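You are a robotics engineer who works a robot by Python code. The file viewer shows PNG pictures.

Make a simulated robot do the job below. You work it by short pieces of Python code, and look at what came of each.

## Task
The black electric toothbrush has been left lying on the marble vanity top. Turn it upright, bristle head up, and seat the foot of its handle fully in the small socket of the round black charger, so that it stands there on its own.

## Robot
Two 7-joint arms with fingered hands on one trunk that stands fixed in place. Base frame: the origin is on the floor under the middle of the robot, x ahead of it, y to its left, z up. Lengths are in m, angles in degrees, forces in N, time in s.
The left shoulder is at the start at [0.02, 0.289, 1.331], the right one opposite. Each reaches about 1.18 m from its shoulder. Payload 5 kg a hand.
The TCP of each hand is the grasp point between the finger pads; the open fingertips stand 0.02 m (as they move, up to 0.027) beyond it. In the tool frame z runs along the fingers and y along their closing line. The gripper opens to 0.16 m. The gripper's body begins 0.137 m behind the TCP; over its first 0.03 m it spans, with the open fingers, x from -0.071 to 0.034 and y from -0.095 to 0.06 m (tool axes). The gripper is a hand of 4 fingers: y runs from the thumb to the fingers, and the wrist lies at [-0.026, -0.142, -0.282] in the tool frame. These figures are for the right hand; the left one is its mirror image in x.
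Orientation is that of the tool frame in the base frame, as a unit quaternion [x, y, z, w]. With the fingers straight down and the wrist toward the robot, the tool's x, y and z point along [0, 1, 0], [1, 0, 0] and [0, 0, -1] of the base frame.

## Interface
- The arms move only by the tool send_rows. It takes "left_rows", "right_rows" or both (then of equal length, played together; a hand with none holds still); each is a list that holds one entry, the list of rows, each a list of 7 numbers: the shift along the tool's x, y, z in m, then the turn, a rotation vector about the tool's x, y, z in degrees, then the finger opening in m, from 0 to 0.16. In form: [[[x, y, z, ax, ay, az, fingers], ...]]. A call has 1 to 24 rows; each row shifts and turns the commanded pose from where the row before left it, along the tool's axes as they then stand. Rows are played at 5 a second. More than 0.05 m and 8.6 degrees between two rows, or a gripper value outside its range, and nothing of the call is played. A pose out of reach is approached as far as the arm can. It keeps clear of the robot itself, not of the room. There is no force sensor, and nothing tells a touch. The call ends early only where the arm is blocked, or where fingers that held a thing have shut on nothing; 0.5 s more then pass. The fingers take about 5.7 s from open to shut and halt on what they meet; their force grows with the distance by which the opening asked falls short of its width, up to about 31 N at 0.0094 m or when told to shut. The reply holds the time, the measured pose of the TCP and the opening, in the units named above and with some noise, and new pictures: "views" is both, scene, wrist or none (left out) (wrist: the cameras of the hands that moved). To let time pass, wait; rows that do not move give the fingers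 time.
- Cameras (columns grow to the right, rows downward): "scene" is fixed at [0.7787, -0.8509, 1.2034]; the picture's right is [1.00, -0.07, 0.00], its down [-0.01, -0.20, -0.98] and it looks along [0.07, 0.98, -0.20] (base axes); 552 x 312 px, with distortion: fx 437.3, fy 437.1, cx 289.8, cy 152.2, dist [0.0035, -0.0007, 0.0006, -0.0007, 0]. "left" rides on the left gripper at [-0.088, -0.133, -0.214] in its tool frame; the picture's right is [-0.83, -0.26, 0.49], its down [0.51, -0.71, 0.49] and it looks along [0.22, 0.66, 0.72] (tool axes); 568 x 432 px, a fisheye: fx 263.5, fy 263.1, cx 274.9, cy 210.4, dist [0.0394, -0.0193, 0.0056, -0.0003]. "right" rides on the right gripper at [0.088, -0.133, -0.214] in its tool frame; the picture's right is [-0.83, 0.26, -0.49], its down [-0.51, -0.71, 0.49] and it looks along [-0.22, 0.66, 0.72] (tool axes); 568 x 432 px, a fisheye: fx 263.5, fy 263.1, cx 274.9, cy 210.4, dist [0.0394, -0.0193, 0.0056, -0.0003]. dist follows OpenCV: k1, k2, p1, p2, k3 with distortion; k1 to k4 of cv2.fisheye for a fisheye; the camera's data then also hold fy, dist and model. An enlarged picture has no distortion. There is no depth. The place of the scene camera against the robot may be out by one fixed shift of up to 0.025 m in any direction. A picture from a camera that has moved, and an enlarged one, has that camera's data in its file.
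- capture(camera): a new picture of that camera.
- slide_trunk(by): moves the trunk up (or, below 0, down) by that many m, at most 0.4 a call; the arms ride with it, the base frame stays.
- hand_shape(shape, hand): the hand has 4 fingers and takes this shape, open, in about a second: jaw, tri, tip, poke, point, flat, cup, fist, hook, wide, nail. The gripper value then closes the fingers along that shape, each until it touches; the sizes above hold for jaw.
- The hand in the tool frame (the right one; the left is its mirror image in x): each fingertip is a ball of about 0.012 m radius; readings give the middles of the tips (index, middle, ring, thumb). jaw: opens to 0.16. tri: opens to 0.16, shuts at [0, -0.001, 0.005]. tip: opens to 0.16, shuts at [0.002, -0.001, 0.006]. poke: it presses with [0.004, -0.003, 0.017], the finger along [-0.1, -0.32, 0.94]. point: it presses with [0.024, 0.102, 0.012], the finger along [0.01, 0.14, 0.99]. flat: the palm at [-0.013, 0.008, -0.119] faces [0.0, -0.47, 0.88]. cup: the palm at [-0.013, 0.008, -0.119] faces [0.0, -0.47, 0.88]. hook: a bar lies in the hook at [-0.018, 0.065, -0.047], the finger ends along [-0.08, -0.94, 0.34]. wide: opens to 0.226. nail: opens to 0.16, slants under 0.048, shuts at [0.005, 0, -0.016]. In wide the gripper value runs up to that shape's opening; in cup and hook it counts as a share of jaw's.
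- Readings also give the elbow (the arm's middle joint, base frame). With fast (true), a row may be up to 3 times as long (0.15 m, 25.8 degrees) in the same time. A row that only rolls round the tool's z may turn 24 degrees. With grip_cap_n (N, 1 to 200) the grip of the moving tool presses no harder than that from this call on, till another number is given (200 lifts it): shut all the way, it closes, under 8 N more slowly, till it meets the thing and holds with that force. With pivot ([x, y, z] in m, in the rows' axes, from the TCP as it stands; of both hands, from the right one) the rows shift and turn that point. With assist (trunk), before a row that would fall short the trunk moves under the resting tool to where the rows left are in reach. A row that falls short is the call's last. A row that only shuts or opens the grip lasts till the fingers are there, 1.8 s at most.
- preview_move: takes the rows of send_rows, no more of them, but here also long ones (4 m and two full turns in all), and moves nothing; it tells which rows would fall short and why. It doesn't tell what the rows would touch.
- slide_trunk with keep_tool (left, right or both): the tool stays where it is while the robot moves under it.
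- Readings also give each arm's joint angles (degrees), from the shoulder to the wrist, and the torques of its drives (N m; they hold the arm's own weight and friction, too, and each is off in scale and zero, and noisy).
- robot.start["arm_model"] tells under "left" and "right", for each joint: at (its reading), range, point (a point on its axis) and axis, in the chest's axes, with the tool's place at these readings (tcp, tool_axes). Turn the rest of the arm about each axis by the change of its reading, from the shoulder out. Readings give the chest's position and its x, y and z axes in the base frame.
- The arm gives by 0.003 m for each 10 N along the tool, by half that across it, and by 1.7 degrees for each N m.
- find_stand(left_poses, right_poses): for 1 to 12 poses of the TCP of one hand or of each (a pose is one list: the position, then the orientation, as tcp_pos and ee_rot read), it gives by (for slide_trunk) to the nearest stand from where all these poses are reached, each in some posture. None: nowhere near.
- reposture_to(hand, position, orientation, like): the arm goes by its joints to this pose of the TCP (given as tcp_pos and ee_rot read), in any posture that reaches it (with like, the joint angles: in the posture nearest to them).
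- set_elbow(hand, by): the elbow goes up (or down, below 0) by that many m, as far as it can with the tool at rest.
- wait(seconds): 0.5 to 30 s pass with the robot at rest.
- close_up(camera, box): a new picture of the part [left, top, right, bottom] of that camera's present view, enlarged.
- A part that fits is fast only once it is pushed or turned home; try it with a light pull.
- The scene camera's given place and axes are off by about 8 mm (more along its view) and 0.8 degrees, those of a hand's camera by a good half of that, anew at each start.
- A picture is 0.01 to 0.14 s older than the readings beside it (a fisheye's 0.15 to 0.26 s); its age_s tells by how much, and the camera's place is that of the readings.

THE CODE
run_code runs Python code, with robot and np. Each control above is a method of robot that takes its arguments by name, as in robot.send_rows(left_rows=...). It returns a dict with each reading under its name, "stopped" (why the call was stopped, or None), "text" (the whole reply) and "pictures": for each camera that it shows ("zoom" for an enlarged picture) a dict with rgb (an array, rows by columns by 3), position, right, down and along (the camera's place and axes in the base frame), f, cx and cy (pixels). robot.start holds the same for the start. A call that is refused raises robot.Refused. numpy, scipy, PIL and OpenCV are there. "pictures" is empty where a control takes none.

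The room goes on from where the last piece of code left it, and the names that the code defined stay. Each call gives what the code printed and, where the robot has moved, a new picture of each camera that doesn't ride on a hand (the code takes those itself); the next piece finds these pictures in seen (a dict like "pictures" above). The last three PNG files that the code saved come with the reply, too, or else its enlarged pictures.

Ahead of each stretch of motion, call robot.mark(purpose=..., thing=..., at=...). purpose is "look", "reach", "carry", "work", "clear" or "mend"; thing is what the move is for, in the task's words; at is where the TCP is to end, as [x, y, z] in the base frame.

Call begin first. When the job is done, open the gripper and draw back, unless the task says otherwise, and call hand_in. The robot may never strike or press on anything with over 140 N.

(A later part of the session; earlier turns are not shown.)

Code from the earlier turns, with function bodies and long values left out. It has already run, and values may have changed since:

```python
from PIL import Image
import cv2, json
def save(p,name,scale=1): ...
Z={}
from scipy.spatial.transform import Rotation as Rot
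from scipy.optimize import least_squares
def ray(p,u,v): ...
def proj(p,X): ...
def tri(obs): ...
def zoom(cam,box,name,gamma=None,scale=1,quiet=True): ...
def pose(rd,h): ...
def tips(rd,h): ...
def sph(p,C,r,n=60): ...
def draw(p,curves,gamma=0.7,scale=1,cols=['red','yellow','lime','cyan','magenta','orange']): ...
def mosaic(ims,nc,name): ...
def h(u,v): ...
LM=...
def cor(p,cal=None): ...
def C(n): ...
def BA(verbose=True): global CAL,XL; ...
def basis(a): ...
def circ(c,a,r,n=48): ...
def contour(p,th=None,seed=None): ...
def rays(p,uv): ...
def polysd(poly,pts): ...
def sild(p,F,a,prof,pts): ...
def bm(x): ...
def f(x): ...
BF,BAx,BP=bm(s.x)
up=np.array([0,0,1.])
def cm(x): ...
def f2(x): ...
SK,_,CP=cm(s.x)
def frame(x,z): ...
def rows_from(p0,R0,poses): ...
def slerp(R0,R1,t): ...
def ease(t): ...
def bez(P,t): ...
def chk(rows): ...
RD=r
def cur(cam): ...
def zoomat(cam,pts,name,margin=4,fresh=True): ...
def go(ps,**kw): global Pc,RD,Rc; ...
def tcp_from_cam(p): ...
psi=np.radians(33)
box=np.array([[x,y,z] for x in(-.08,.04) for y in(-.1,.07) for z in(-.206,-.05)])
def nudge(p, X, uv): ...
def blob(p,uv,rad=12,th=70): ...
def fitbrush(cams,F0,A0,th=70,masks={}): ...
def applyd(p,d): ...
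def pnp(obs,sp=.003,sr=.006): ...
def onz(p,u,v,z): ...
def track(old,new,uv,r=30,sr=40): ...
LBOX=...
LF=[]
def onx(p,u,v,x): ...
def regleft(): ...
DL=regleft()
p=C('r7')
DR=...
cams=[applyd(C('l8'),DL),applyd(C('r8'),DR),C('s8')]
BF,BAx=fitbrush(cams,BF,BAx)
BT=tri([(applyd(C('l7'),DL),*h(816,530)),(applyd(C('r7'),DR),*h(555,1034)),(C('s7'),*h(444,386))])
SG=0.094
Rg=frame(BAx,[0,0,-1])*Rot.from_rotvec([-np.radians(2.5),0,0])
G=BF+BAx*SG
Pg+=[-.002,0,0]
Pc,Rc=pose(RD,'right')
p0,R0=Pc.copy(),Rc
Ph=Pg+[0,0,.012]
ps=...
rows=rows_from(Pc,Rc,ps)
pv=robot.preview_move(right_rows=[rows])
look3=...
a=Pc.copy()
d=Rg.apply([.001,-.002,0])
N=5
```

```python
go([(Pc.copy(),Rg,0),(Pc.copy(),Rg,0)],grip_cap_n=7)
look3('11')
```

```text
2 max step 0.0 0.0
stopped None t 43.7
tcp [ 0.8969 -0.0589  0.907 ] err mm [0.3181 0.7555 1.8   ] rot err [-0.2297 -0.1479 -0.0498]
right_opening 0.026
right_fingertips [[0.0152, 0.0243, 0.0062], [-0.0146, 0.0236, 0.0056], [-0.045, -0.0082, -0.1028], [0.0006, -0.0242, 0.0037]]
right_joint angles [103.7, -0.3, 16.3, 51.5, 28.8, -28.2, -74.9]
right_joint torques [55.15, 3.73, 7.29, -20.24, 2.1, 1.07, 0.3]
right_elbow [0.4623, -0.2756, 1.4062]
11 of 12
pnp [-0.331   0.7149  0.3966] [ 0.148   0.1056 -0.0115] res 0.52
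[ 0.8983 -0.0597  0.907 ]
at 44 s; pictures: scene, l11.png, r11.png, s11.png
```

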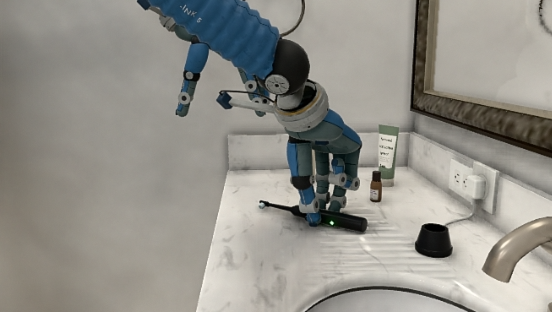

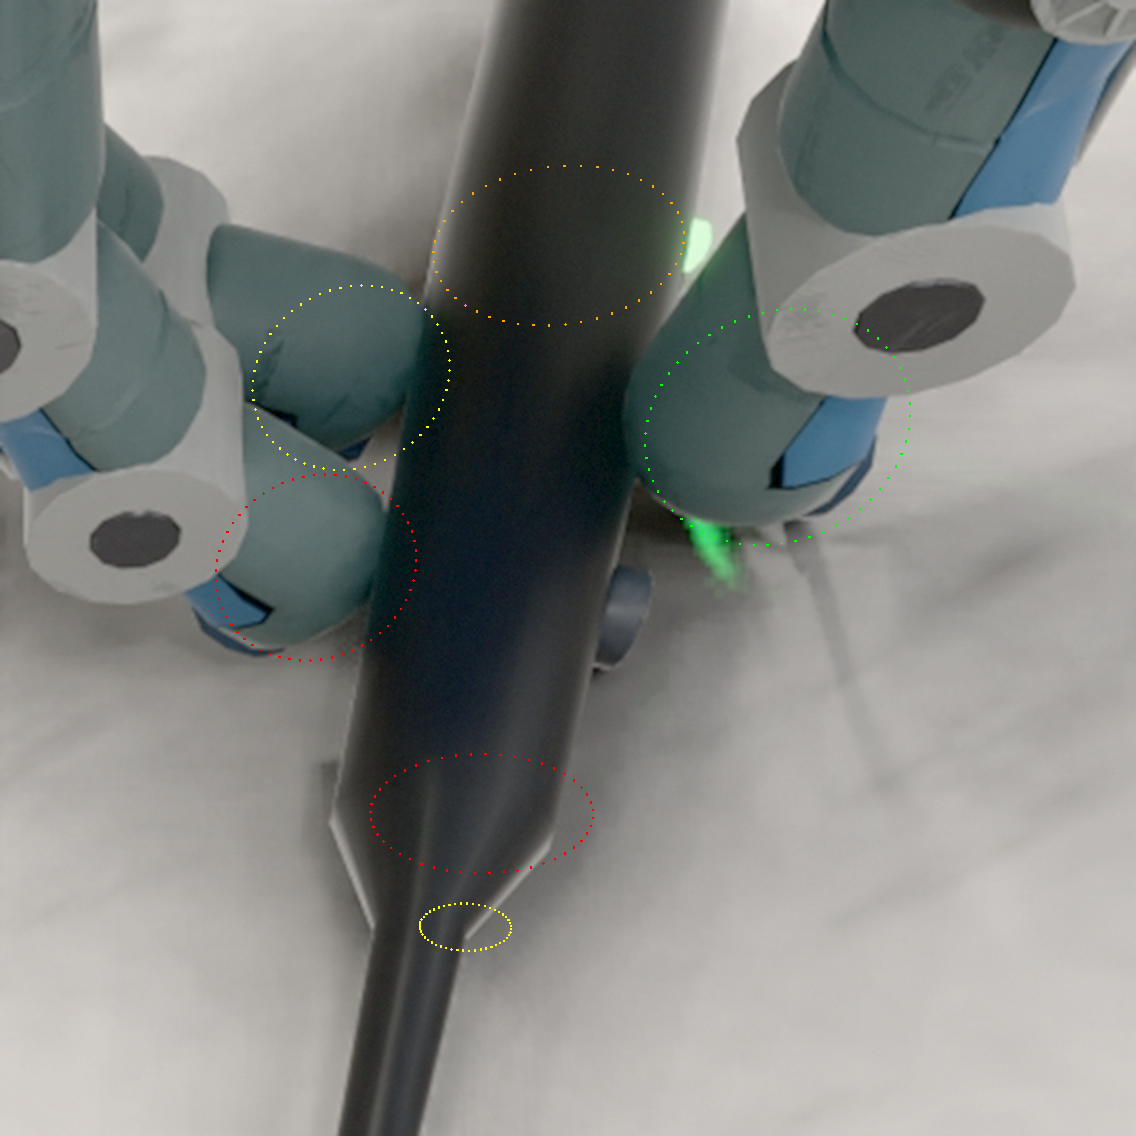

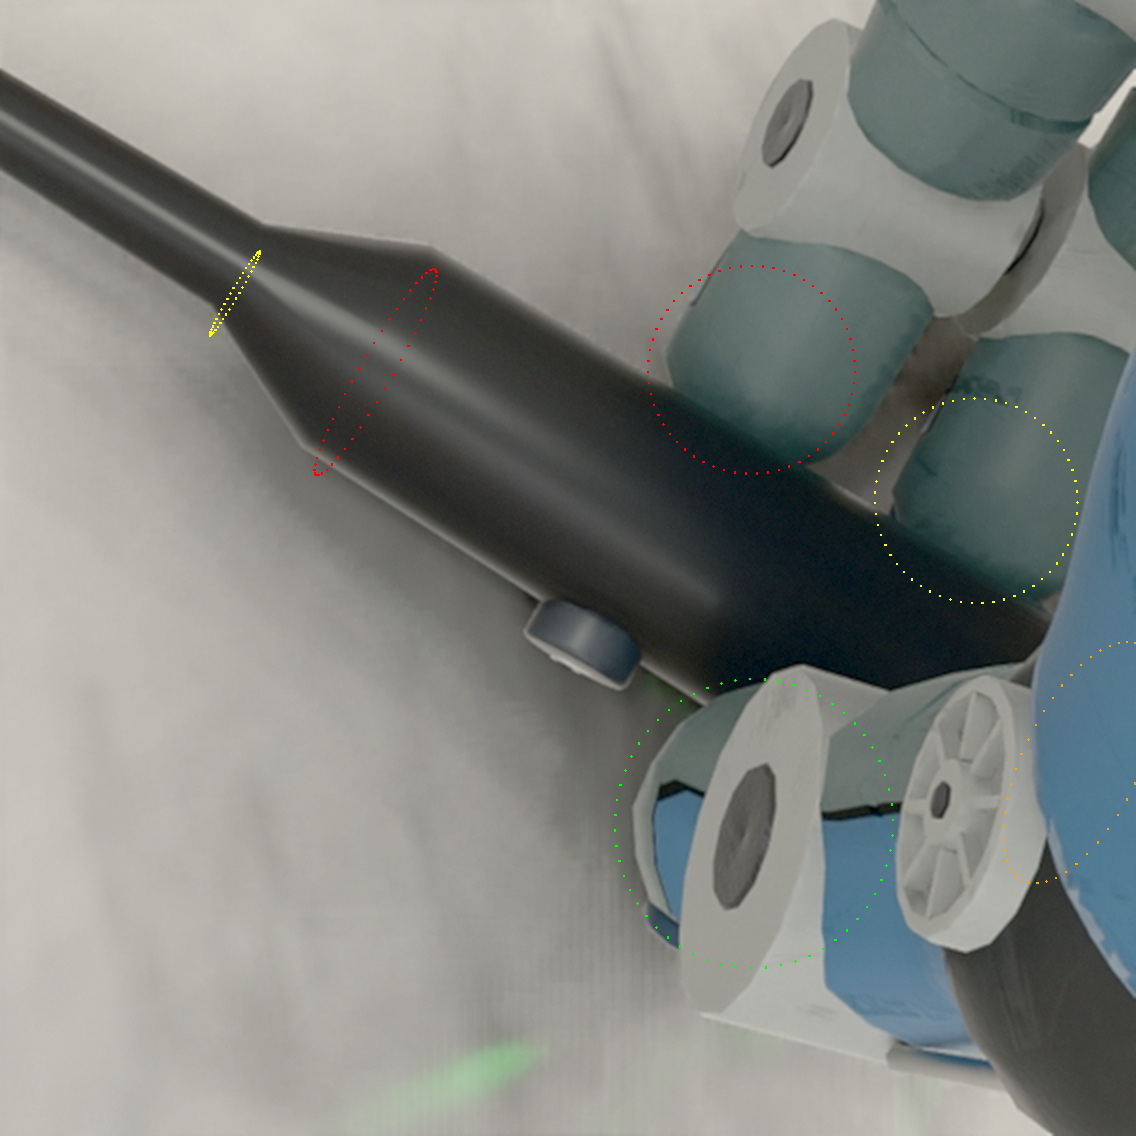

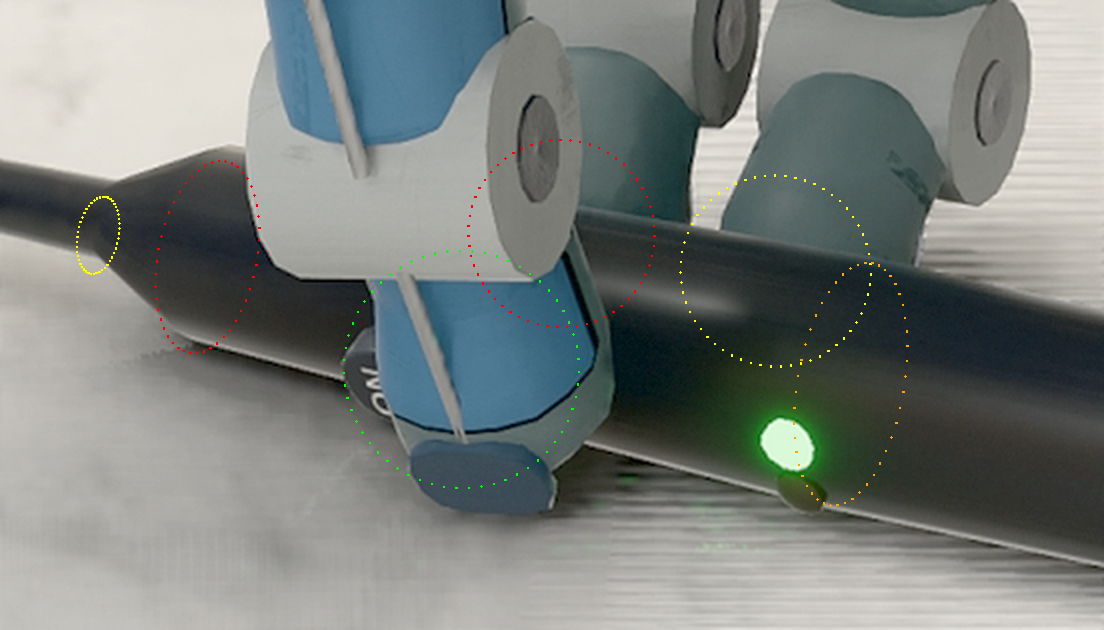

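```python
HB=[150,205,310,315]
def hand(tag):
    return zoom('right',HB,'h'+tag,None,None)
hand('a')
robot.mark(purpose='carry',thing='black electric toothbrush',at=[1.062,-0.203,0.99])
a=Pc.copy()
go([(a+[0,0,z],Rg,0) for z in [.003,.008,.015,.022]])
hand('b')
r=robot.wait(seconds=3);print(r['right_opening'],r['right_fingertips'])
hand('c')
def ov(a,b):
    g=lambda p:(255*(cv2.cvtColor(p['rgb'],cv2.COLOR_RGB2GRAY)/255.)**.6).astype(np.uint8)
    return Image.fromarray(np.dstack([g(Z[a]),g(Z[b]),g(Z[b])]))
ov('ha','hb').resize((1136,1136),Image.LANCZOS).save('o1.png');ov('hb','hc').resize((1136,1136),Image.LANCZOS).save('o2.png')
RD=r;T=tips(RD,'right')[[0,1,3]]
zoomat('left',list(T),'l12',22);draw(Z['l12'],[],.6,2).save('l12.png')
```

```text
4 max step 0.007000000000000007 0.0
stopped None t 45.0
tcp [ 0.8979 -0.0575  0.9286] err mm [1.3181 2.1555 1.4   ] rot err [-0.1964 -0.0392  0.0976]
right_opening 0.0265
right_fingertips [[0.0152, 0.0243, 0.0062], [-0.0146, 0.0236, 0.0056], [-0.0443, -0.007, -0.1031], [0.0006, -0.0242, 0.0037]]
right_joint angles [106.1, -1.0, 14.6, 52.9, 31.2, -29.2, -75.2]
right_joint torques [58.52, 3.75, 5.42, -21.91, 2.26, 1.02, 0.41]
right_elbow [0.4586, -0.2739, 1.4268]
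0.0265 [[0.0152, 0.0243, 0.0062], [-0.0146, 0.0236, 0.0056], [-0.0443, -0.007, -0.1031], [0.0006, -0.0242, 0.0037]]
at 48 s; pictures: scene, o1.png, o2.png, l12.png
```

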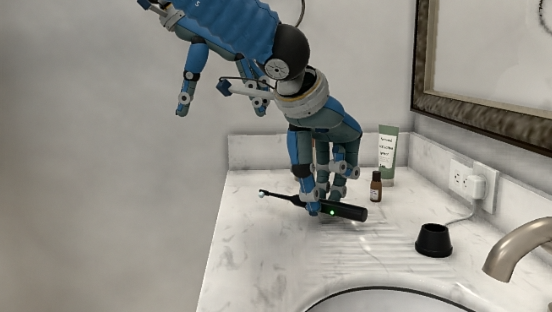

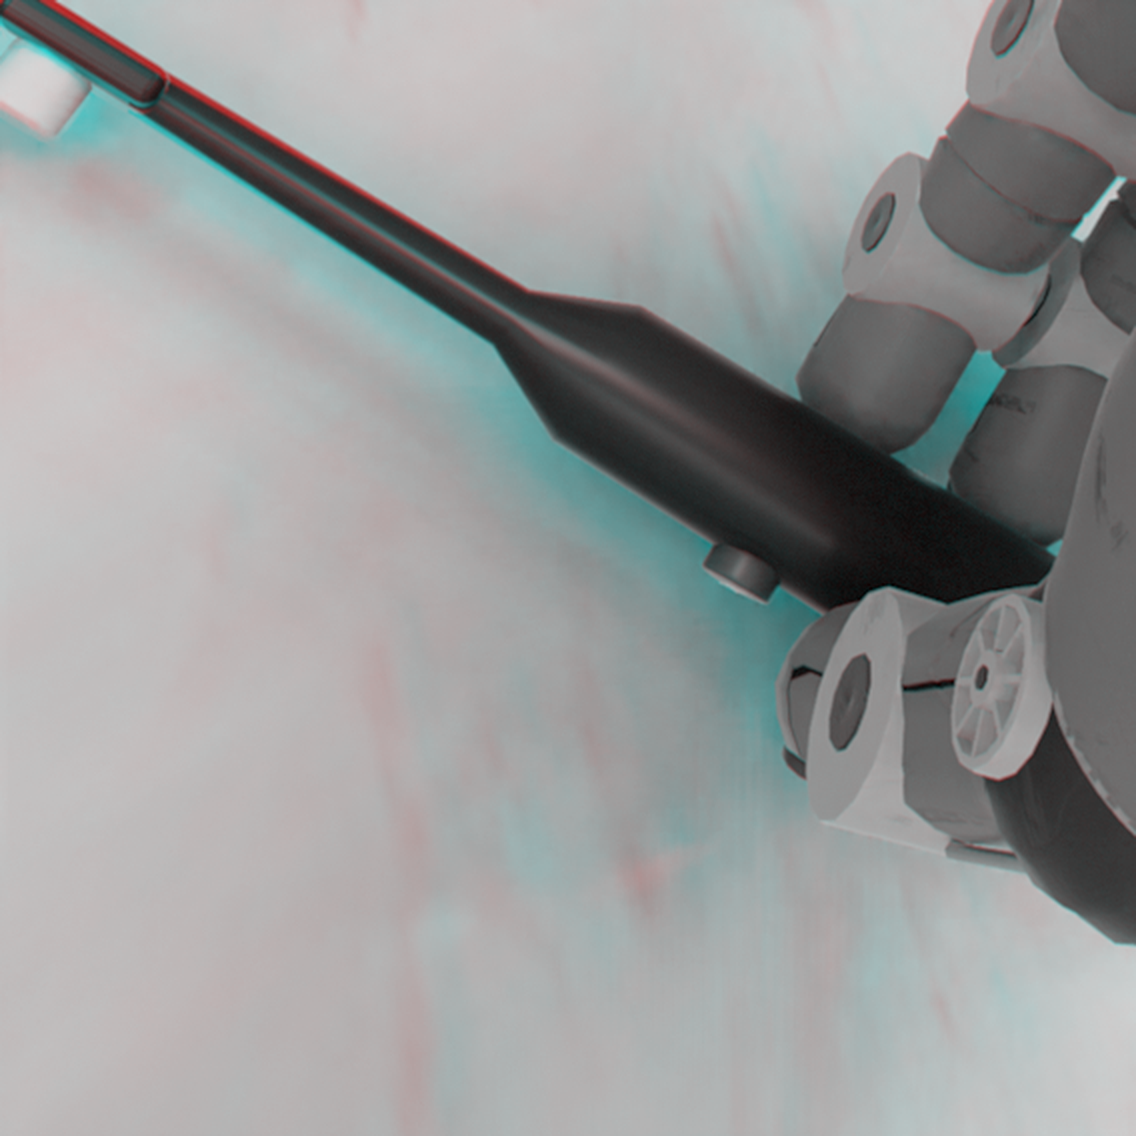

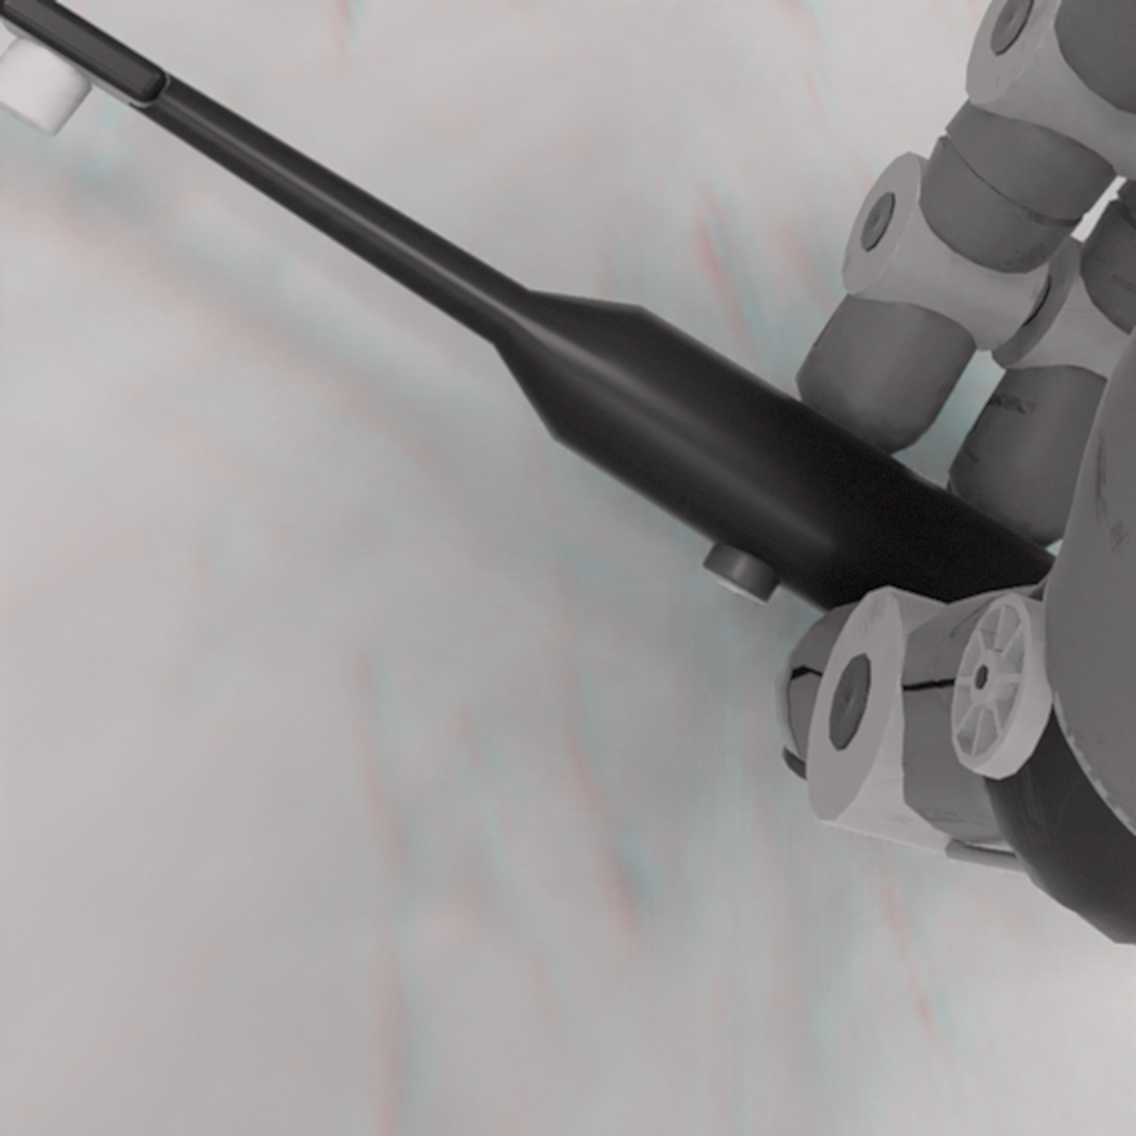

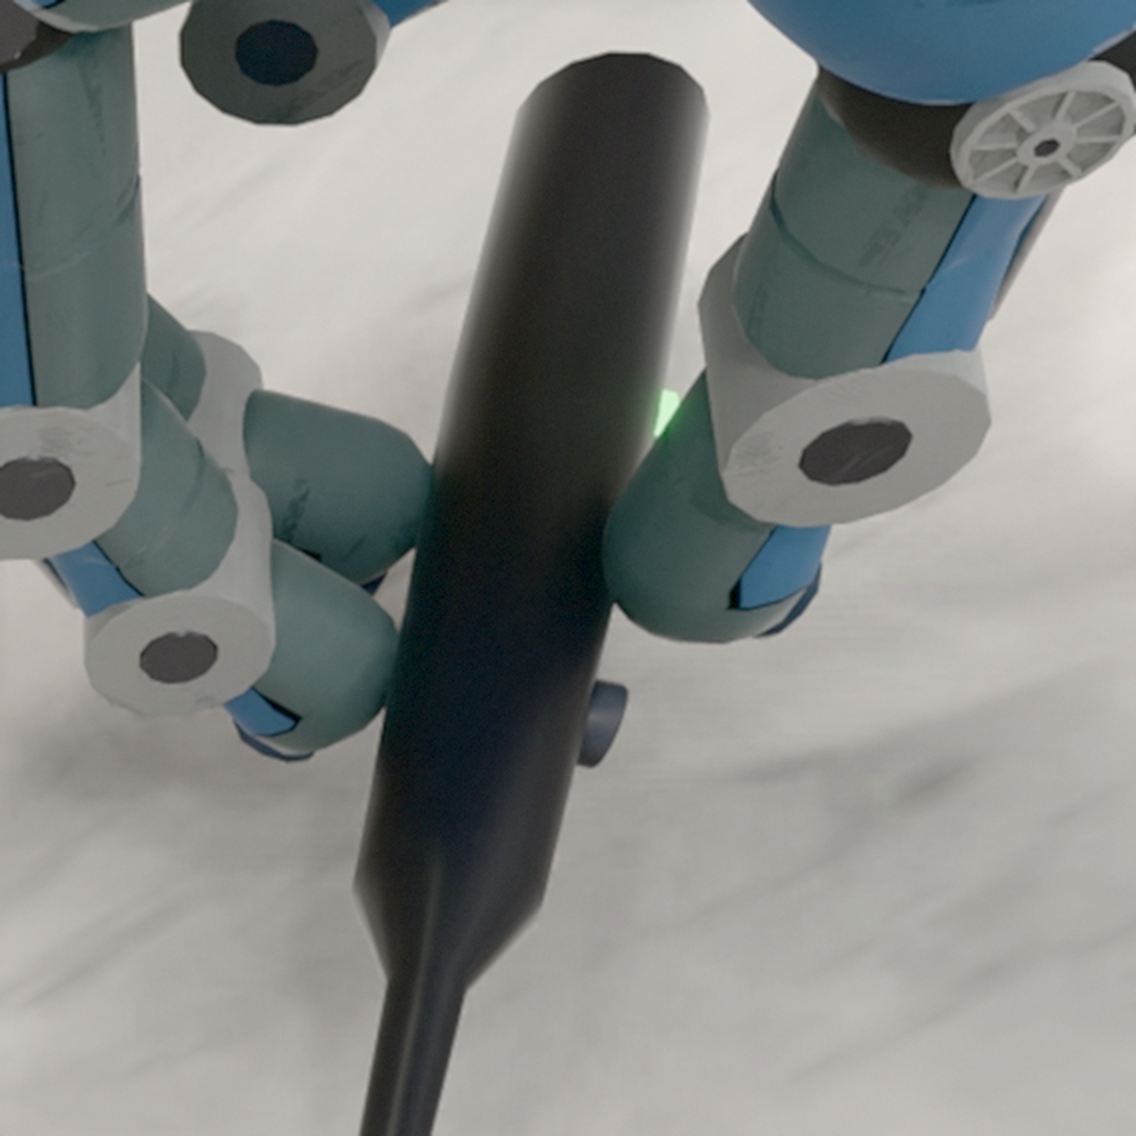

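```python
from scipy.ndimage import map_coordinates
def edges(p,dark=45,bright=105):
    rgb=p['rgb'].astype(np.float32);g=cv2.GaussianBlur(cv2.cvtColor(rgb,cv2.COLOR_RGB2GRAY),(0,0),.6)
    G=cv2.resize(g,None,fx=3,fy=3,interpolation=cv2.INTER_CUBIC)
    cs,_=cv2.findContours((G<90).astype(np.uint8),cv2.RETR_LIST,cv2.CHAIN_APPROX_NONE)
    c=np.vstack([k[::9,0] for k in cs if len(k)>60]).astype(float);c=(c+.5)/3-.5;H,W=g.shape
    c=c[(c[:,0]>6)&(c[:,1]>6)&(c[:,0]<W-7)&(c[:,1]<H-7)]
    gs=cv2.GaussianBlur(g,(0,0),1.5);gy,gx=np.gradient(gs);S_=lambda I,q:map_coordinates(I,[q[:,1],q[:,0]],order=1)
    n=np.stack([S_(gx,c),S_(gy,c)],1);n/=np.linalg.norm(n,axis=1)[:,None]+1e-9
    ok=(S_(g,c-6*n)<dark)&(S_(g,c+4*n)>bright)
    return c[ok]
def fitb(cams,F0,A0,gate=25,prof=None,free=True):
    prof=prof or BP;a,u,v=basis(np.array(A0,float));E=[edges(p) for p in cams]
    def m(x):
        A=a+(u*x[3]+v*x[4])*free;return x[:3],A/np.linalg.norm(A)
    x=np.array([*F0,0,0])
    for gt,fs in [(gate,6),(gate/2.5,2),(4,1)]:
        F,A=m(x);cts=[e[np.abs(sild(p,F,A,prof,e))<gt] for p,e in zip(cams,E)]
        s=least_squares(lambda x:np.concatenate([sild(p,*m(x),prof,c) for p,c in zip(cams,cts) if len(c)]+[x[3:]*.01]),x,x_scale=[.001]*3+[.01]*2,loss='cauchy',f_scale=fs);x=s.x
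    print('n',[len(c) for c in cts],'med res',np.median(np.abs(s.fun)).round(2));return m(x)
DL=regleft();pm,Rm=pose(RD,'right')
A0=Rot.from_euler('z',-3,degrees=True).apply(BAx);F0=G+[0,0,.021]-A0*SG
zoomat('scene',[F0,F0+A0*.25],'s13',10);zoomat('left',[F0,F0+A0*.25],'l13',10)
cams=[applyd(C('l13'),DL),C('s13')]
F,A=fitb(cams,F0,A0);print(F,A)
FT=Rm.inv().apply(F-pm);AT=Rm.inv().apply(A);print('in tool',FT,AT,'at pads',FT-AT*FT[0]/AT[0])
mosaic([draw(p,[circ(F+A*q,A,r) for q,r in BP],.6) for p in cams+[C('hc')]],2,'m1.png')
```

```text
11 of 12
pnp [-0.3237  0.7869  0.5465] [ 0.1444  0.1217 -0.0007] res 0.4
n [221, 186] med res 0.35
[ 0.9722 -0.1182  0.9211] [-0.7585  0.6517 -0.0047]
in tool [-0.0951 -0.0021  0.01  ] [ 0.9987  0.0458 -0.0221] at pads [0.     0.0023 0.0079]
at 48 s; pictures: m1.png
```

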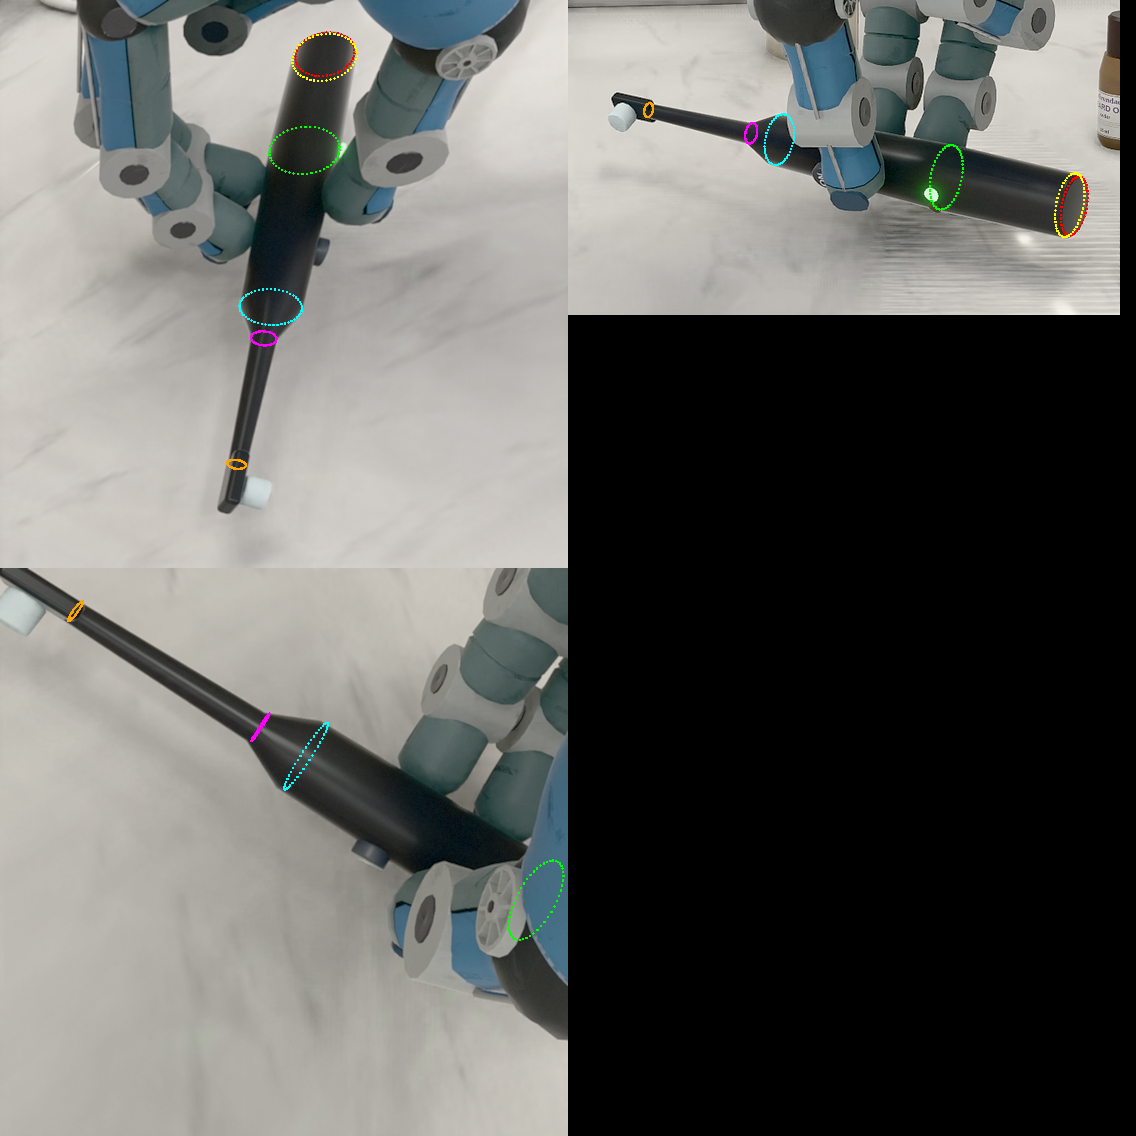

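```python
def align(a,b):
    a=a/np.linalg.norm(a);b=b/np.linalg.norm(b);c=np.cross(a,b);n=np.linalg.norm(c)
    return Rot.from_rotvec(c/max(n,1e-12)*np.arctan2(n,a@b))
Rf0=frame([0,0,1],[np.cos(psi),np.sin(psi),0]);Rf=align(Rf0.apply(AT),up)*Rf0
Pc,Rc=pm.copy(),Rm
Fe=SK+[0,0,.018]
N=24;path=[]
for i in range(1,N+1):
    t=i/N;R=slerp(Rm,Rf,ease(t))
    f=bez([F,F+[0,0,.02],Fe+[-.04,.03,.012],Fe],ease(t));path.append((f-R.apply(FT),R,0))
print(np.degrees((Rm.inv()*Rf).magnitude()))
for p,R,g in path[1::3]:
    B=p+R.apply(box);print(p,'foot',p+R.apply(FT),'wrist',p+R.apply([-.026,-.142,-.282]),'box',B[:,0].max().round(3),B[:,1].min().round(3),B[:,2].min().round(3))
rows=rows_from(Pc,Rc,path);pv=robot.preview_move(right_rows=[rows]);print(pv['text'])
if 'every row is in reach' in pv['text']:
    go(path);hand('d');ov('hc','hd').resize((1136,1136),Image.LANCZOS).save('o2.png')
```

```text
128.52989580794818
[ 0.8999 -0.0564  0.9316] foot [ 0.9723 -0.1182  0.9222] wrist [ 0.8156 -0.1952  1.2035] box 1.004 -0.194 0.974
[ 0.9101 -0.0517  0.9471] foot [ 0.9743 -0.12    0.9276] wrist [ 0.8041 -0.2207  1.1931] box 1.012 -0.217 0.969
[ 0.9324 -0.0546  0.9726] foot [ 0.9824 -0.1272  0.9353] wrist [ 0.7856 -0.2555  1.1687] box 1.026 -0.248 0.96
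[ 0.9656 -0.0739  1.0019] foot [ 0.9987 -0.1415  0.9429] wrist [ 0.765 -0.283  1.13 ] box 1.041 -0.274 0.952
[ 1.0022 -0.1088  1.0262] foot [ 1.0208 -0.1604  0.9478] wrist [ 0.7491 -0.2899  1.0859] box 1.052 -0.329 0.948
[ 1.0328 -0.1496  1.0394] foot [ 1.043  -0.1788  0.9489] wrist [ 0.7425 -0.2761  1.0484] box 1.057 -0.368 0.95
[ 1.0524 -0.1832  1.042 ] foot [ 1.06   -0.1924  0.947 ] wrist [ 0.7441 -0.2538  1.0246] box 1.058 -0.379 0.954
[ 1.0608 -0.2005  1.0404] foot [ 1.0686 -0.199   0.945 ] wrist [ 0.7473 -0.2388  1.0146] box 1.058 -0.377 0.957
every row is in reach
right fingertips at the last pose, as now bent (base frame): [[1.079, -0.22, 1.056], [1.079, -0.22, 1.026], [0.971, -0.255, 0.997], [1.051, -0.181, 1.039]]
24 max step 0.018975433046633856 8.014523306311597
stopped None t 54.2
tcp [ 1.0603 -0.2031  1.0392] err mm [-1.0071 -1.2981 -0.9491] rot err [0.2909 0.0219 0.2048]
right_opening 0.0249
right_fingertips [[0.0152, 0.0243, 0.0062], [-0.0146, 0.0236, 0.0056], [-0.0443, -0.007, -0.1031], [0.0012, -0.0239, 0.0038]]
right_joint angles [44.2, 13.5, 143.8, 58.5, -55.3, 25.5, -4.9]
right_joint torques [53.19, 3.37, 10.75, 21.99, -2.54, -0.36, -0.32]
right_elbow [0.3472, -0.3722, 1.0363]
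at 54 s; pictures: scene, o2.png
```

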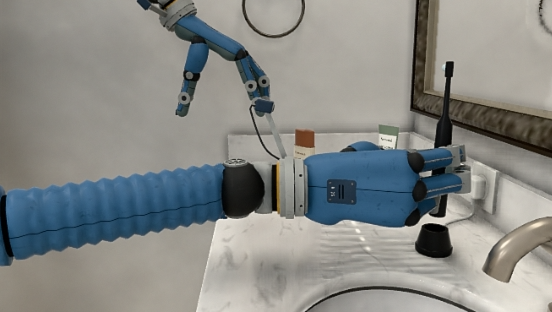

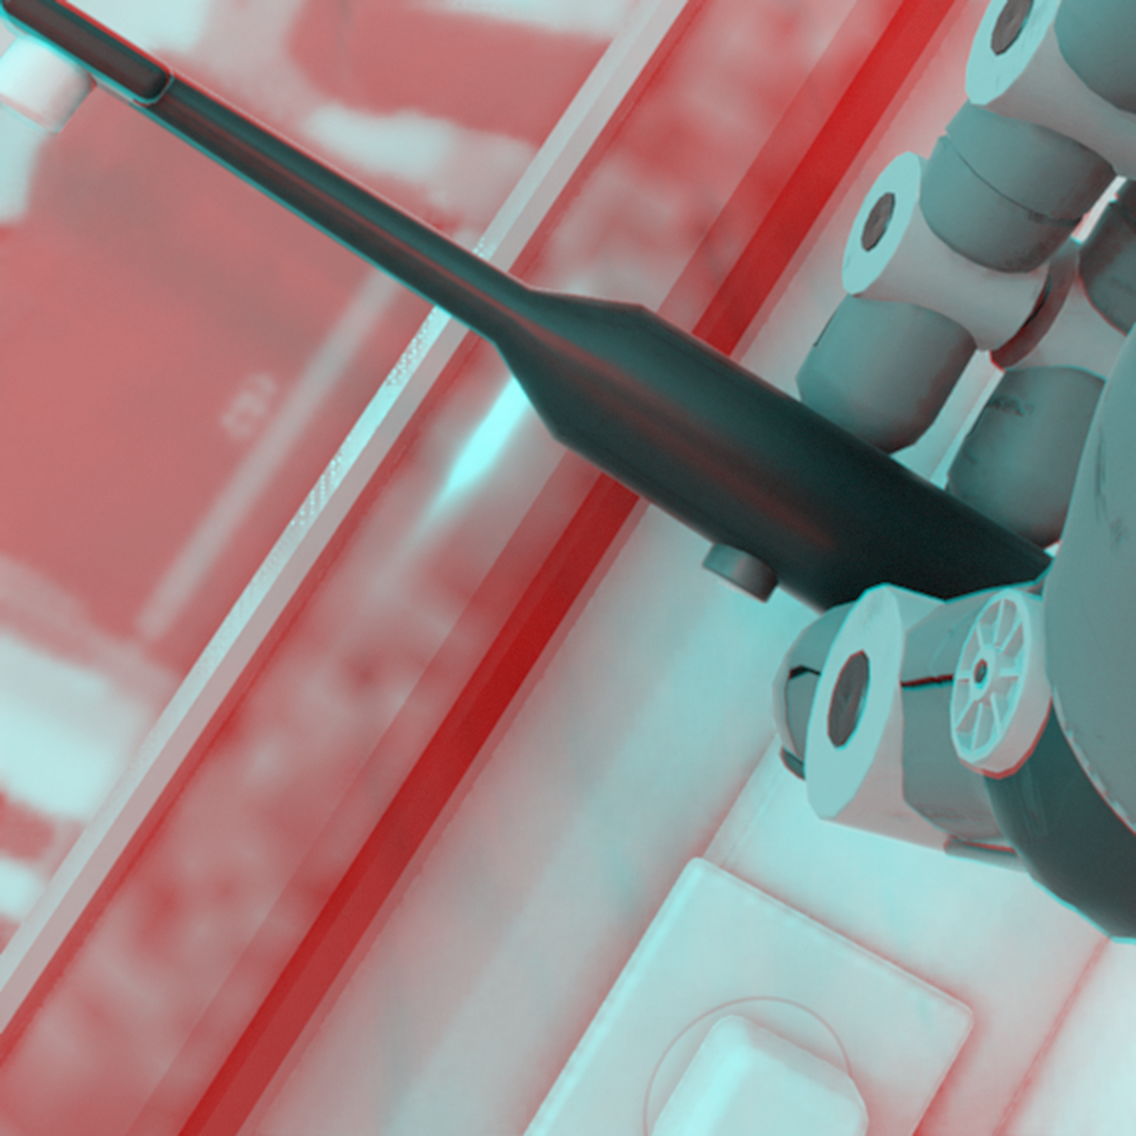

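```python
def measure(tag,zf=None):
    global DL
    DL=regleft();pm,Rm=pose(RD,'right');F0=pm+Rm.apply(FT);A0=Rm.apply(AT)
    zoomat('scene',[SK-up*.04,F0+A0*.05],'sa'+tag,8);zoomat('left',[SK-up*.04,F0+A0*.07],'la'+tag,14)
    zoomat('scene',[F0+A0*.11,F0+A0*.25],'sb'+tag,4);zoomat('left',[F0+A0*.09,F0+A0*.2],'lb'+tag,10)
    la=applyd(C('la'+tag),DL);lb=applyd(C('lb'+tag),DL);sa=C('sa'+tag);sb=C('sb'+tag)
    K,_=fitb([la,sa],SK,-up,10,CP,False)
    F,A=fitb([la,sa,lb,sb],F0,A0,20)
    print('socket',K,'foot',F,'axis',A,'foot-socket mm',(F-K)*1000,'axis at mouth',(F+A*(K[2]-F[2])/A[2]-K)*1000)
    print('in tool',Rm.inv().apply(F-pm),Rm.inv().apply(A))
    mosaic([draw(p,[circ(F+A*q,A,r,24) for q,r in BP]+[circ(K-up*q,up,r,24) for q,r in CP[:1]],.5) for p in [la,lb,sa,sb]],2,'m1.png')
    return K,F,A
K,F,A=measure('14')
```

```text
11 of 12
pnp [-0.3517  1.5062 -0.1877] [0.0789 0.0934 0.0861] res 0.83
n [135, 111] med res 0.81
n [152, 53, 132, 92] med res 0.45
socket [ 1.0689 -0.1997  0.9269] foot [ 1.0716 -0.1972  0.9482] axis [ 0.0011 -0.0147  0.9999] foot-socket mm [ 2.7026  2.5698 21.2606] axis at mouth [2.6787 2.8825 0.    ]
in tool [-0.0907 -0.0025  0.0145] [ 0.9982  0.0542 -0.0268]
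at 54 s; pictures: m1.png
```

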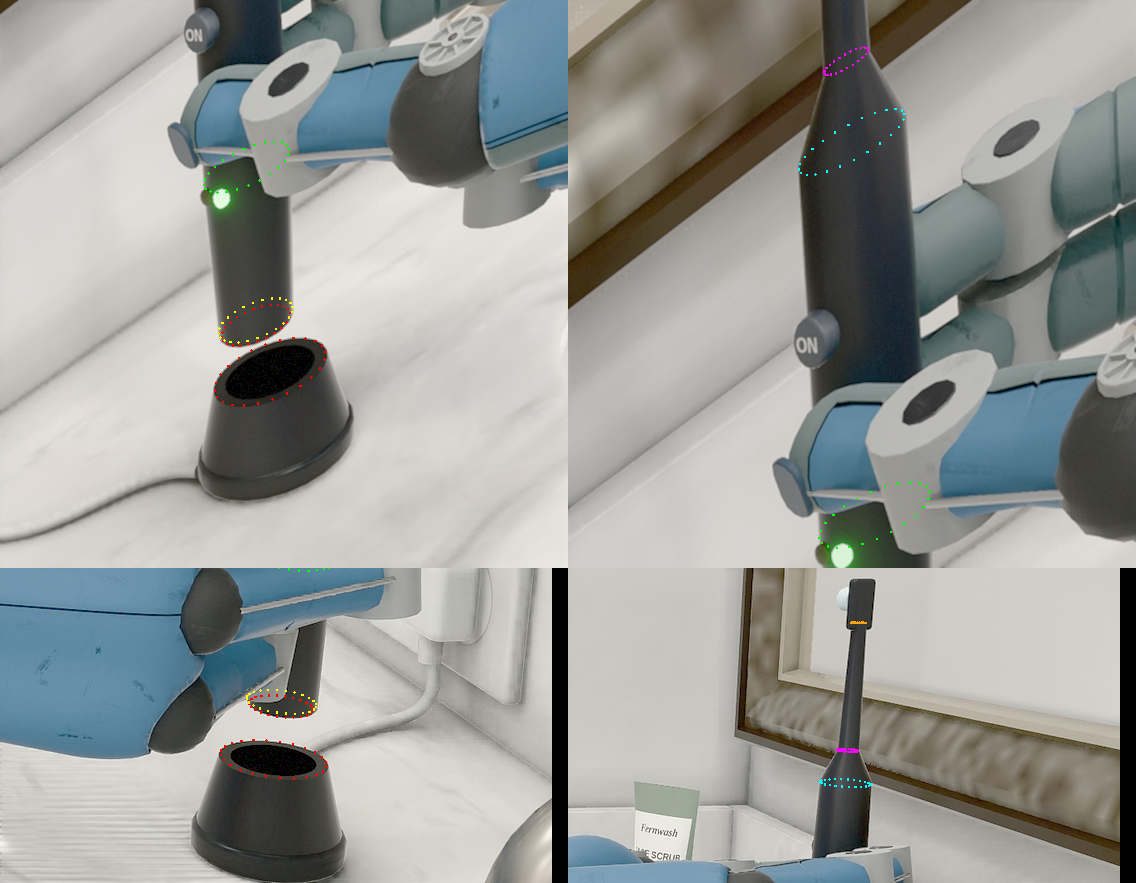

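```python
def movefoot(F,A,Ft,N,fix=True,g=0,nl=None):
    dR=align(A,up) if fix else Rot.identity();nl=nl or N
    f0=Pc+Rc.apply(FT);R0=Rc;d=Ft-F;ps=[]
    for i in range(1,N+1):
        R=Rot.from_rotvec(dR.as_rotvec()*ease(i/nl))*R0
        ps.append((f0+d*[ease(i/nl),ease(i/nl),ease(i/N)]-R.apply(FT),R,g))
    ps.append(ps[-1])
    return go(ps)
movefoot(F,A,K+[0,0,.004],5,nl=4)
K,F,A=measure('15')
```

```text
6 max step 0.0052109654214448605 0.2904846969877648
stopped None t 55.7
tcp [ 1.0585 -0.2024  1.0228] err mm [ 0.0029  0.5699 -0.1045] rot err [0.3635 0.117  0.3018]
right_opening 0.0249
right_fingertips [[0.0152, 0.0243, 0.0062], [-0.0146, 0.0236, 0.0056], [-0.0443, -0.007, -0.1031], [0.0012, -0.0239, 0.0038]]
right_joint angles [46.9, 16.6, 133.6, 56.9, -56.3, 29.2, 5.0]
right_joint torques [54.49, 2.49, 13.26, 19.17, -3.14, 1.07, -0.23]
right_elbow [0.3528, -0.3924, 1.051]
11 of 12
pnp [-0.4136  1.4829 -0.0919] [0.0908 0.094  0.1031] res 0.18
n [123, 92] med res 1.22
n [123, 33, 158, 88] med res 0.38
socket [ 1.0685 -0.1997  0.9271] foot [ 1.0695 -0.1979  0.9336] axis [-0.0006 -0.0003  1.    ] foot-socket mm [0.9306 1.7372 6.4869] axis at mouth [0.9346 1.739  0.    ]
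in tool [-0.0889 -0.0024  0.0141] [ 0.9982  0.0522 -0.0281]
at 56 s; pictures: scene, m1.png
```

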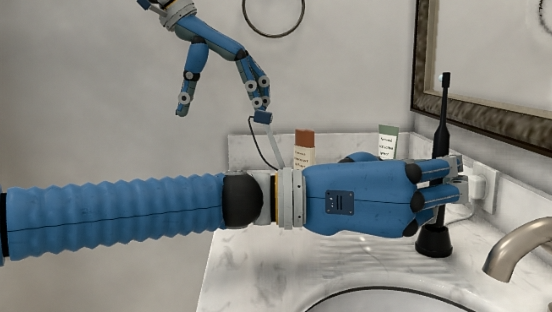

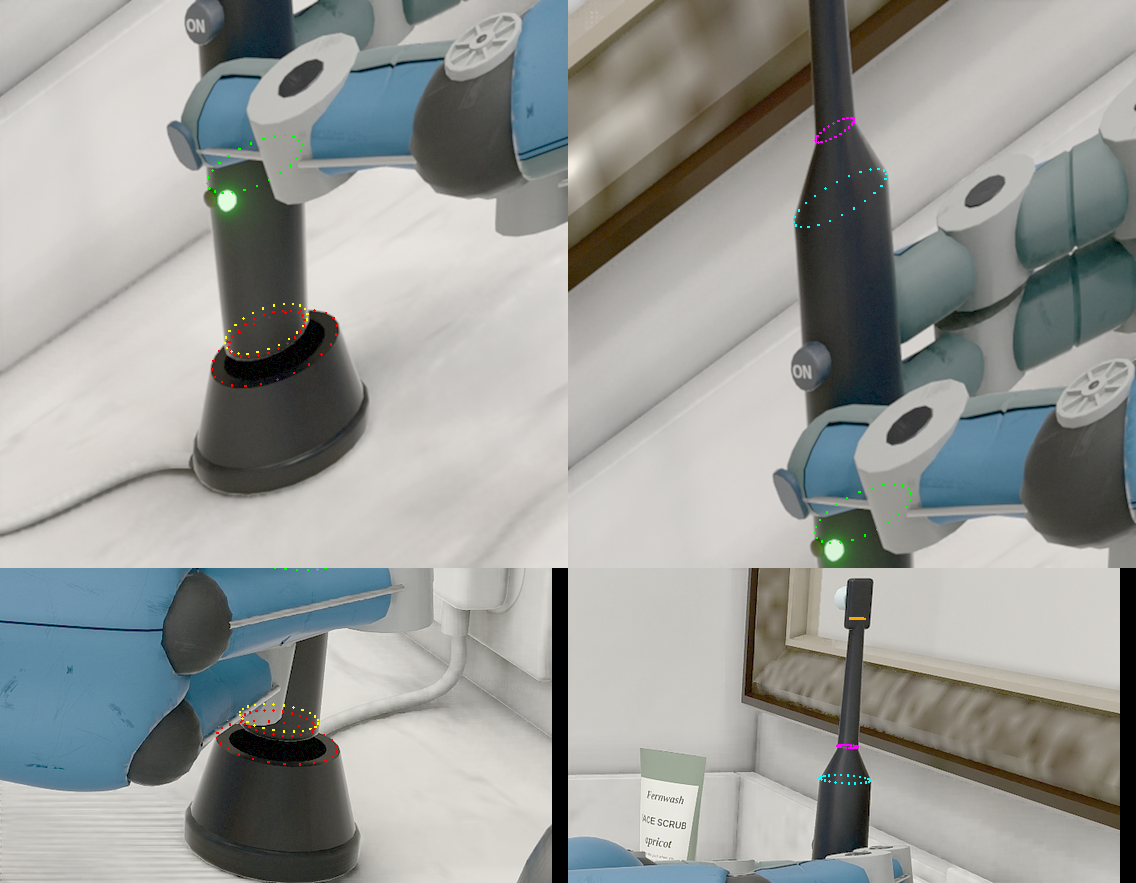

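```python
robot.mark(purpose='work',thing='foot of the toothbrush into the socket of the charger',at=[1.058,-0.204,0.987])
movefoot(F,A,np.array([K[0]+.0002,K[1],F[2]-.022]),8,fix=False,nl=2)
K,F,A=measure('16')
hand('e');ov('hd','he').save('o2.png')
```

```text
9 max step 0.004039062499999969 0.0
stopped None t 57.7
tcp [ 1.0579 -0.2054  1.0008] err mm [ 0.1336 -0.6929 -0.1045] rot err [0.3635 0.117  0.3018]
right_opening 0.0249
right_fingertips [[0.0152, 0.0243, 0.0062], [-0.0146, 0.0236, 0.0056], [-0.0443, -0.007, -0.1031], [0.0012, -0.0239, 0.0038]]
right_joint angles [51.1, 19.4, 120.5, 54.3, -55.3, 33.6, 16.3]
right_joint torques [54.17, 2.59, 16.61, 15.05, -3.02, 2.29, -0.03]
right_elbow [0.3681, -0.4089, 1.0743]
11 of 12
pnp [-0.358   1.2545  0.1191] [0.1039 0.0945 0.1065] res 0.18
n [128, 77] med res 0.69
n [88, 14, 194, 101] med res 0.25
socket [ 1.0698 -0.1994  0.9257] foot [ 1.0683 -0.2015  0.9115] axis [-0.0007 -0.0007  1.    ] foot-socket mm [ -1.471   -2.094  -14.1363] axis at mouth [-1.4811 -2.1046  0.    ]
in tool [-0.0889 -0.0023  0.0133] [ 0.9982  0.0525 -0.0285]
at 58 s; pictures: scene, m1.png, o2.png
```

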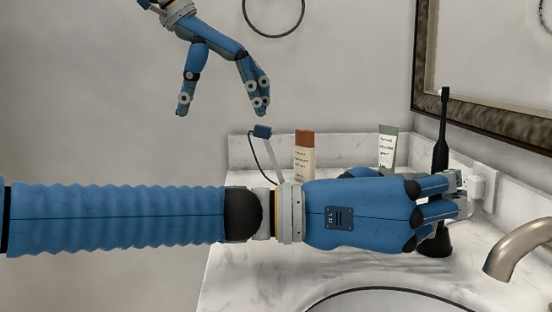

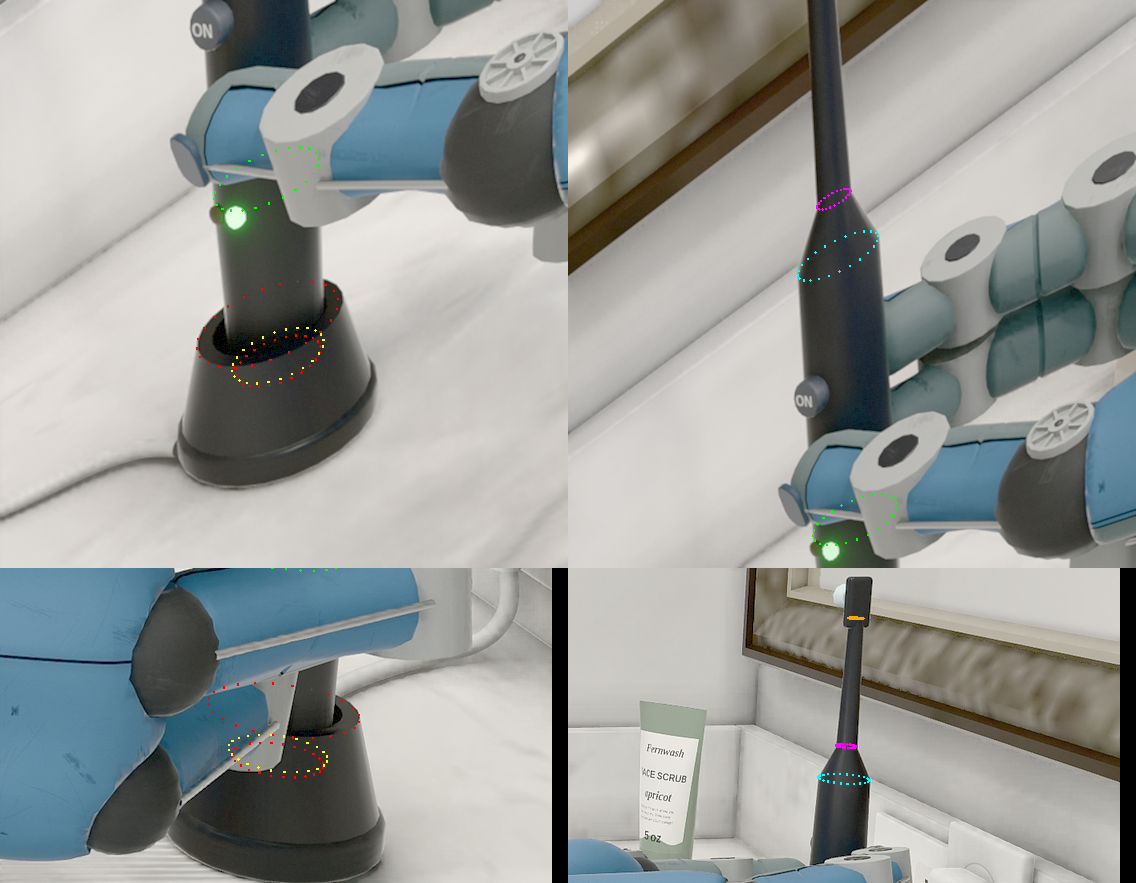

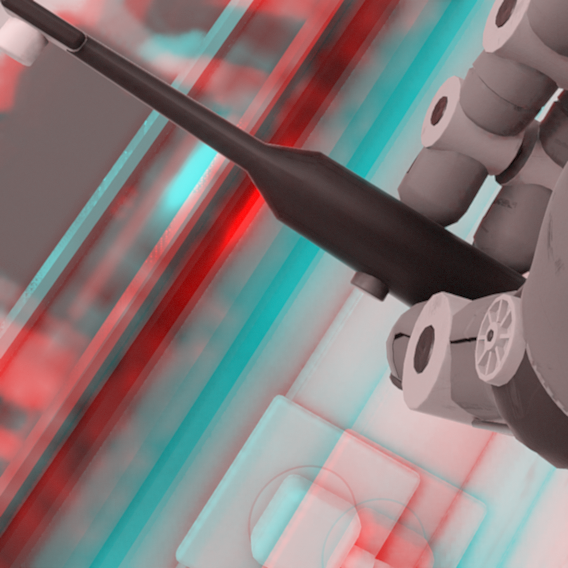

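```python
K0=np.array([1.0689,-0.1997,0.9269])
def slip(tag,ref='he'):
    p=hand(tag);out=[]
    for uv,r in [((371,286),18),((425,350),25),((447,195),25)]:
        w,sc=track(Z[ref],p,uv,r,25);out.append((w-uv) if w is not None else np.array([99,99]))
    print('button/thumb/index shift px',np.round(out,2).tolist());return np.linalg.norm(out[0])
movefoot(F,A,F+[.0004,.001,-.008],4,fix=False,nl=2)
s=slip('f')
if s<1.5:
    movefoot(F,A,F+[0,0,-.005],3,fix=False);s=slip('g')
K,F,A=measure('17')
```

```text
5 max step 0.002802231253840439 0.0
stopped None t 58.8
tcp [ 1.0577 -0.205   0.9925] err mm [-0.4664 -1.2929 -0.4045] rot err [0.264  0.1634 0.0436]
right_opening 0.0252
right_fingertips [[0.0154, 0.026, 0.0074], [-0.0146, 0.0236, 0.0056], [-0.0443, -0.007, -0.1031], [0.0012, -0.0239, 0.0038]]
right_joint angles [51.0, 18.7, 120.2, 53.1, -56.4, 33.9, 17.6]
right_joint torques [53.91, 2.42, 15.46, 13.82, -3.22, 2.5, -0.17]
right_elbow [0.369, -0.4039, 1.0696]
button/thumb/index shift px [[0.43, -1.48], [0.38, -0.78], [2.2, -0.7]]
11 of 12
pnp [-0.2142  1.8017 -0.1851] [0.0542 0.1002 0.098 ] res 0.69
n [122, 81] med res 0.73
n [71, 5, 199, 109] med res 0.25
socket [ 1.0697 -0.1993  0.9256] foot [ 1.0667 -0.2     0.9036] axis [ 0.023  -0.0021  0.9997] foot-socket mm [ -3.0272  -0.6717 -22.0206] axis at mouth [-2.5201 -0.7178  0.    ]
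in tool [-0.0885 -0.004   0.0129] [ 0.9977  0.0676 -0.0109]
at 59 s; pictures: scene, m1.png
```

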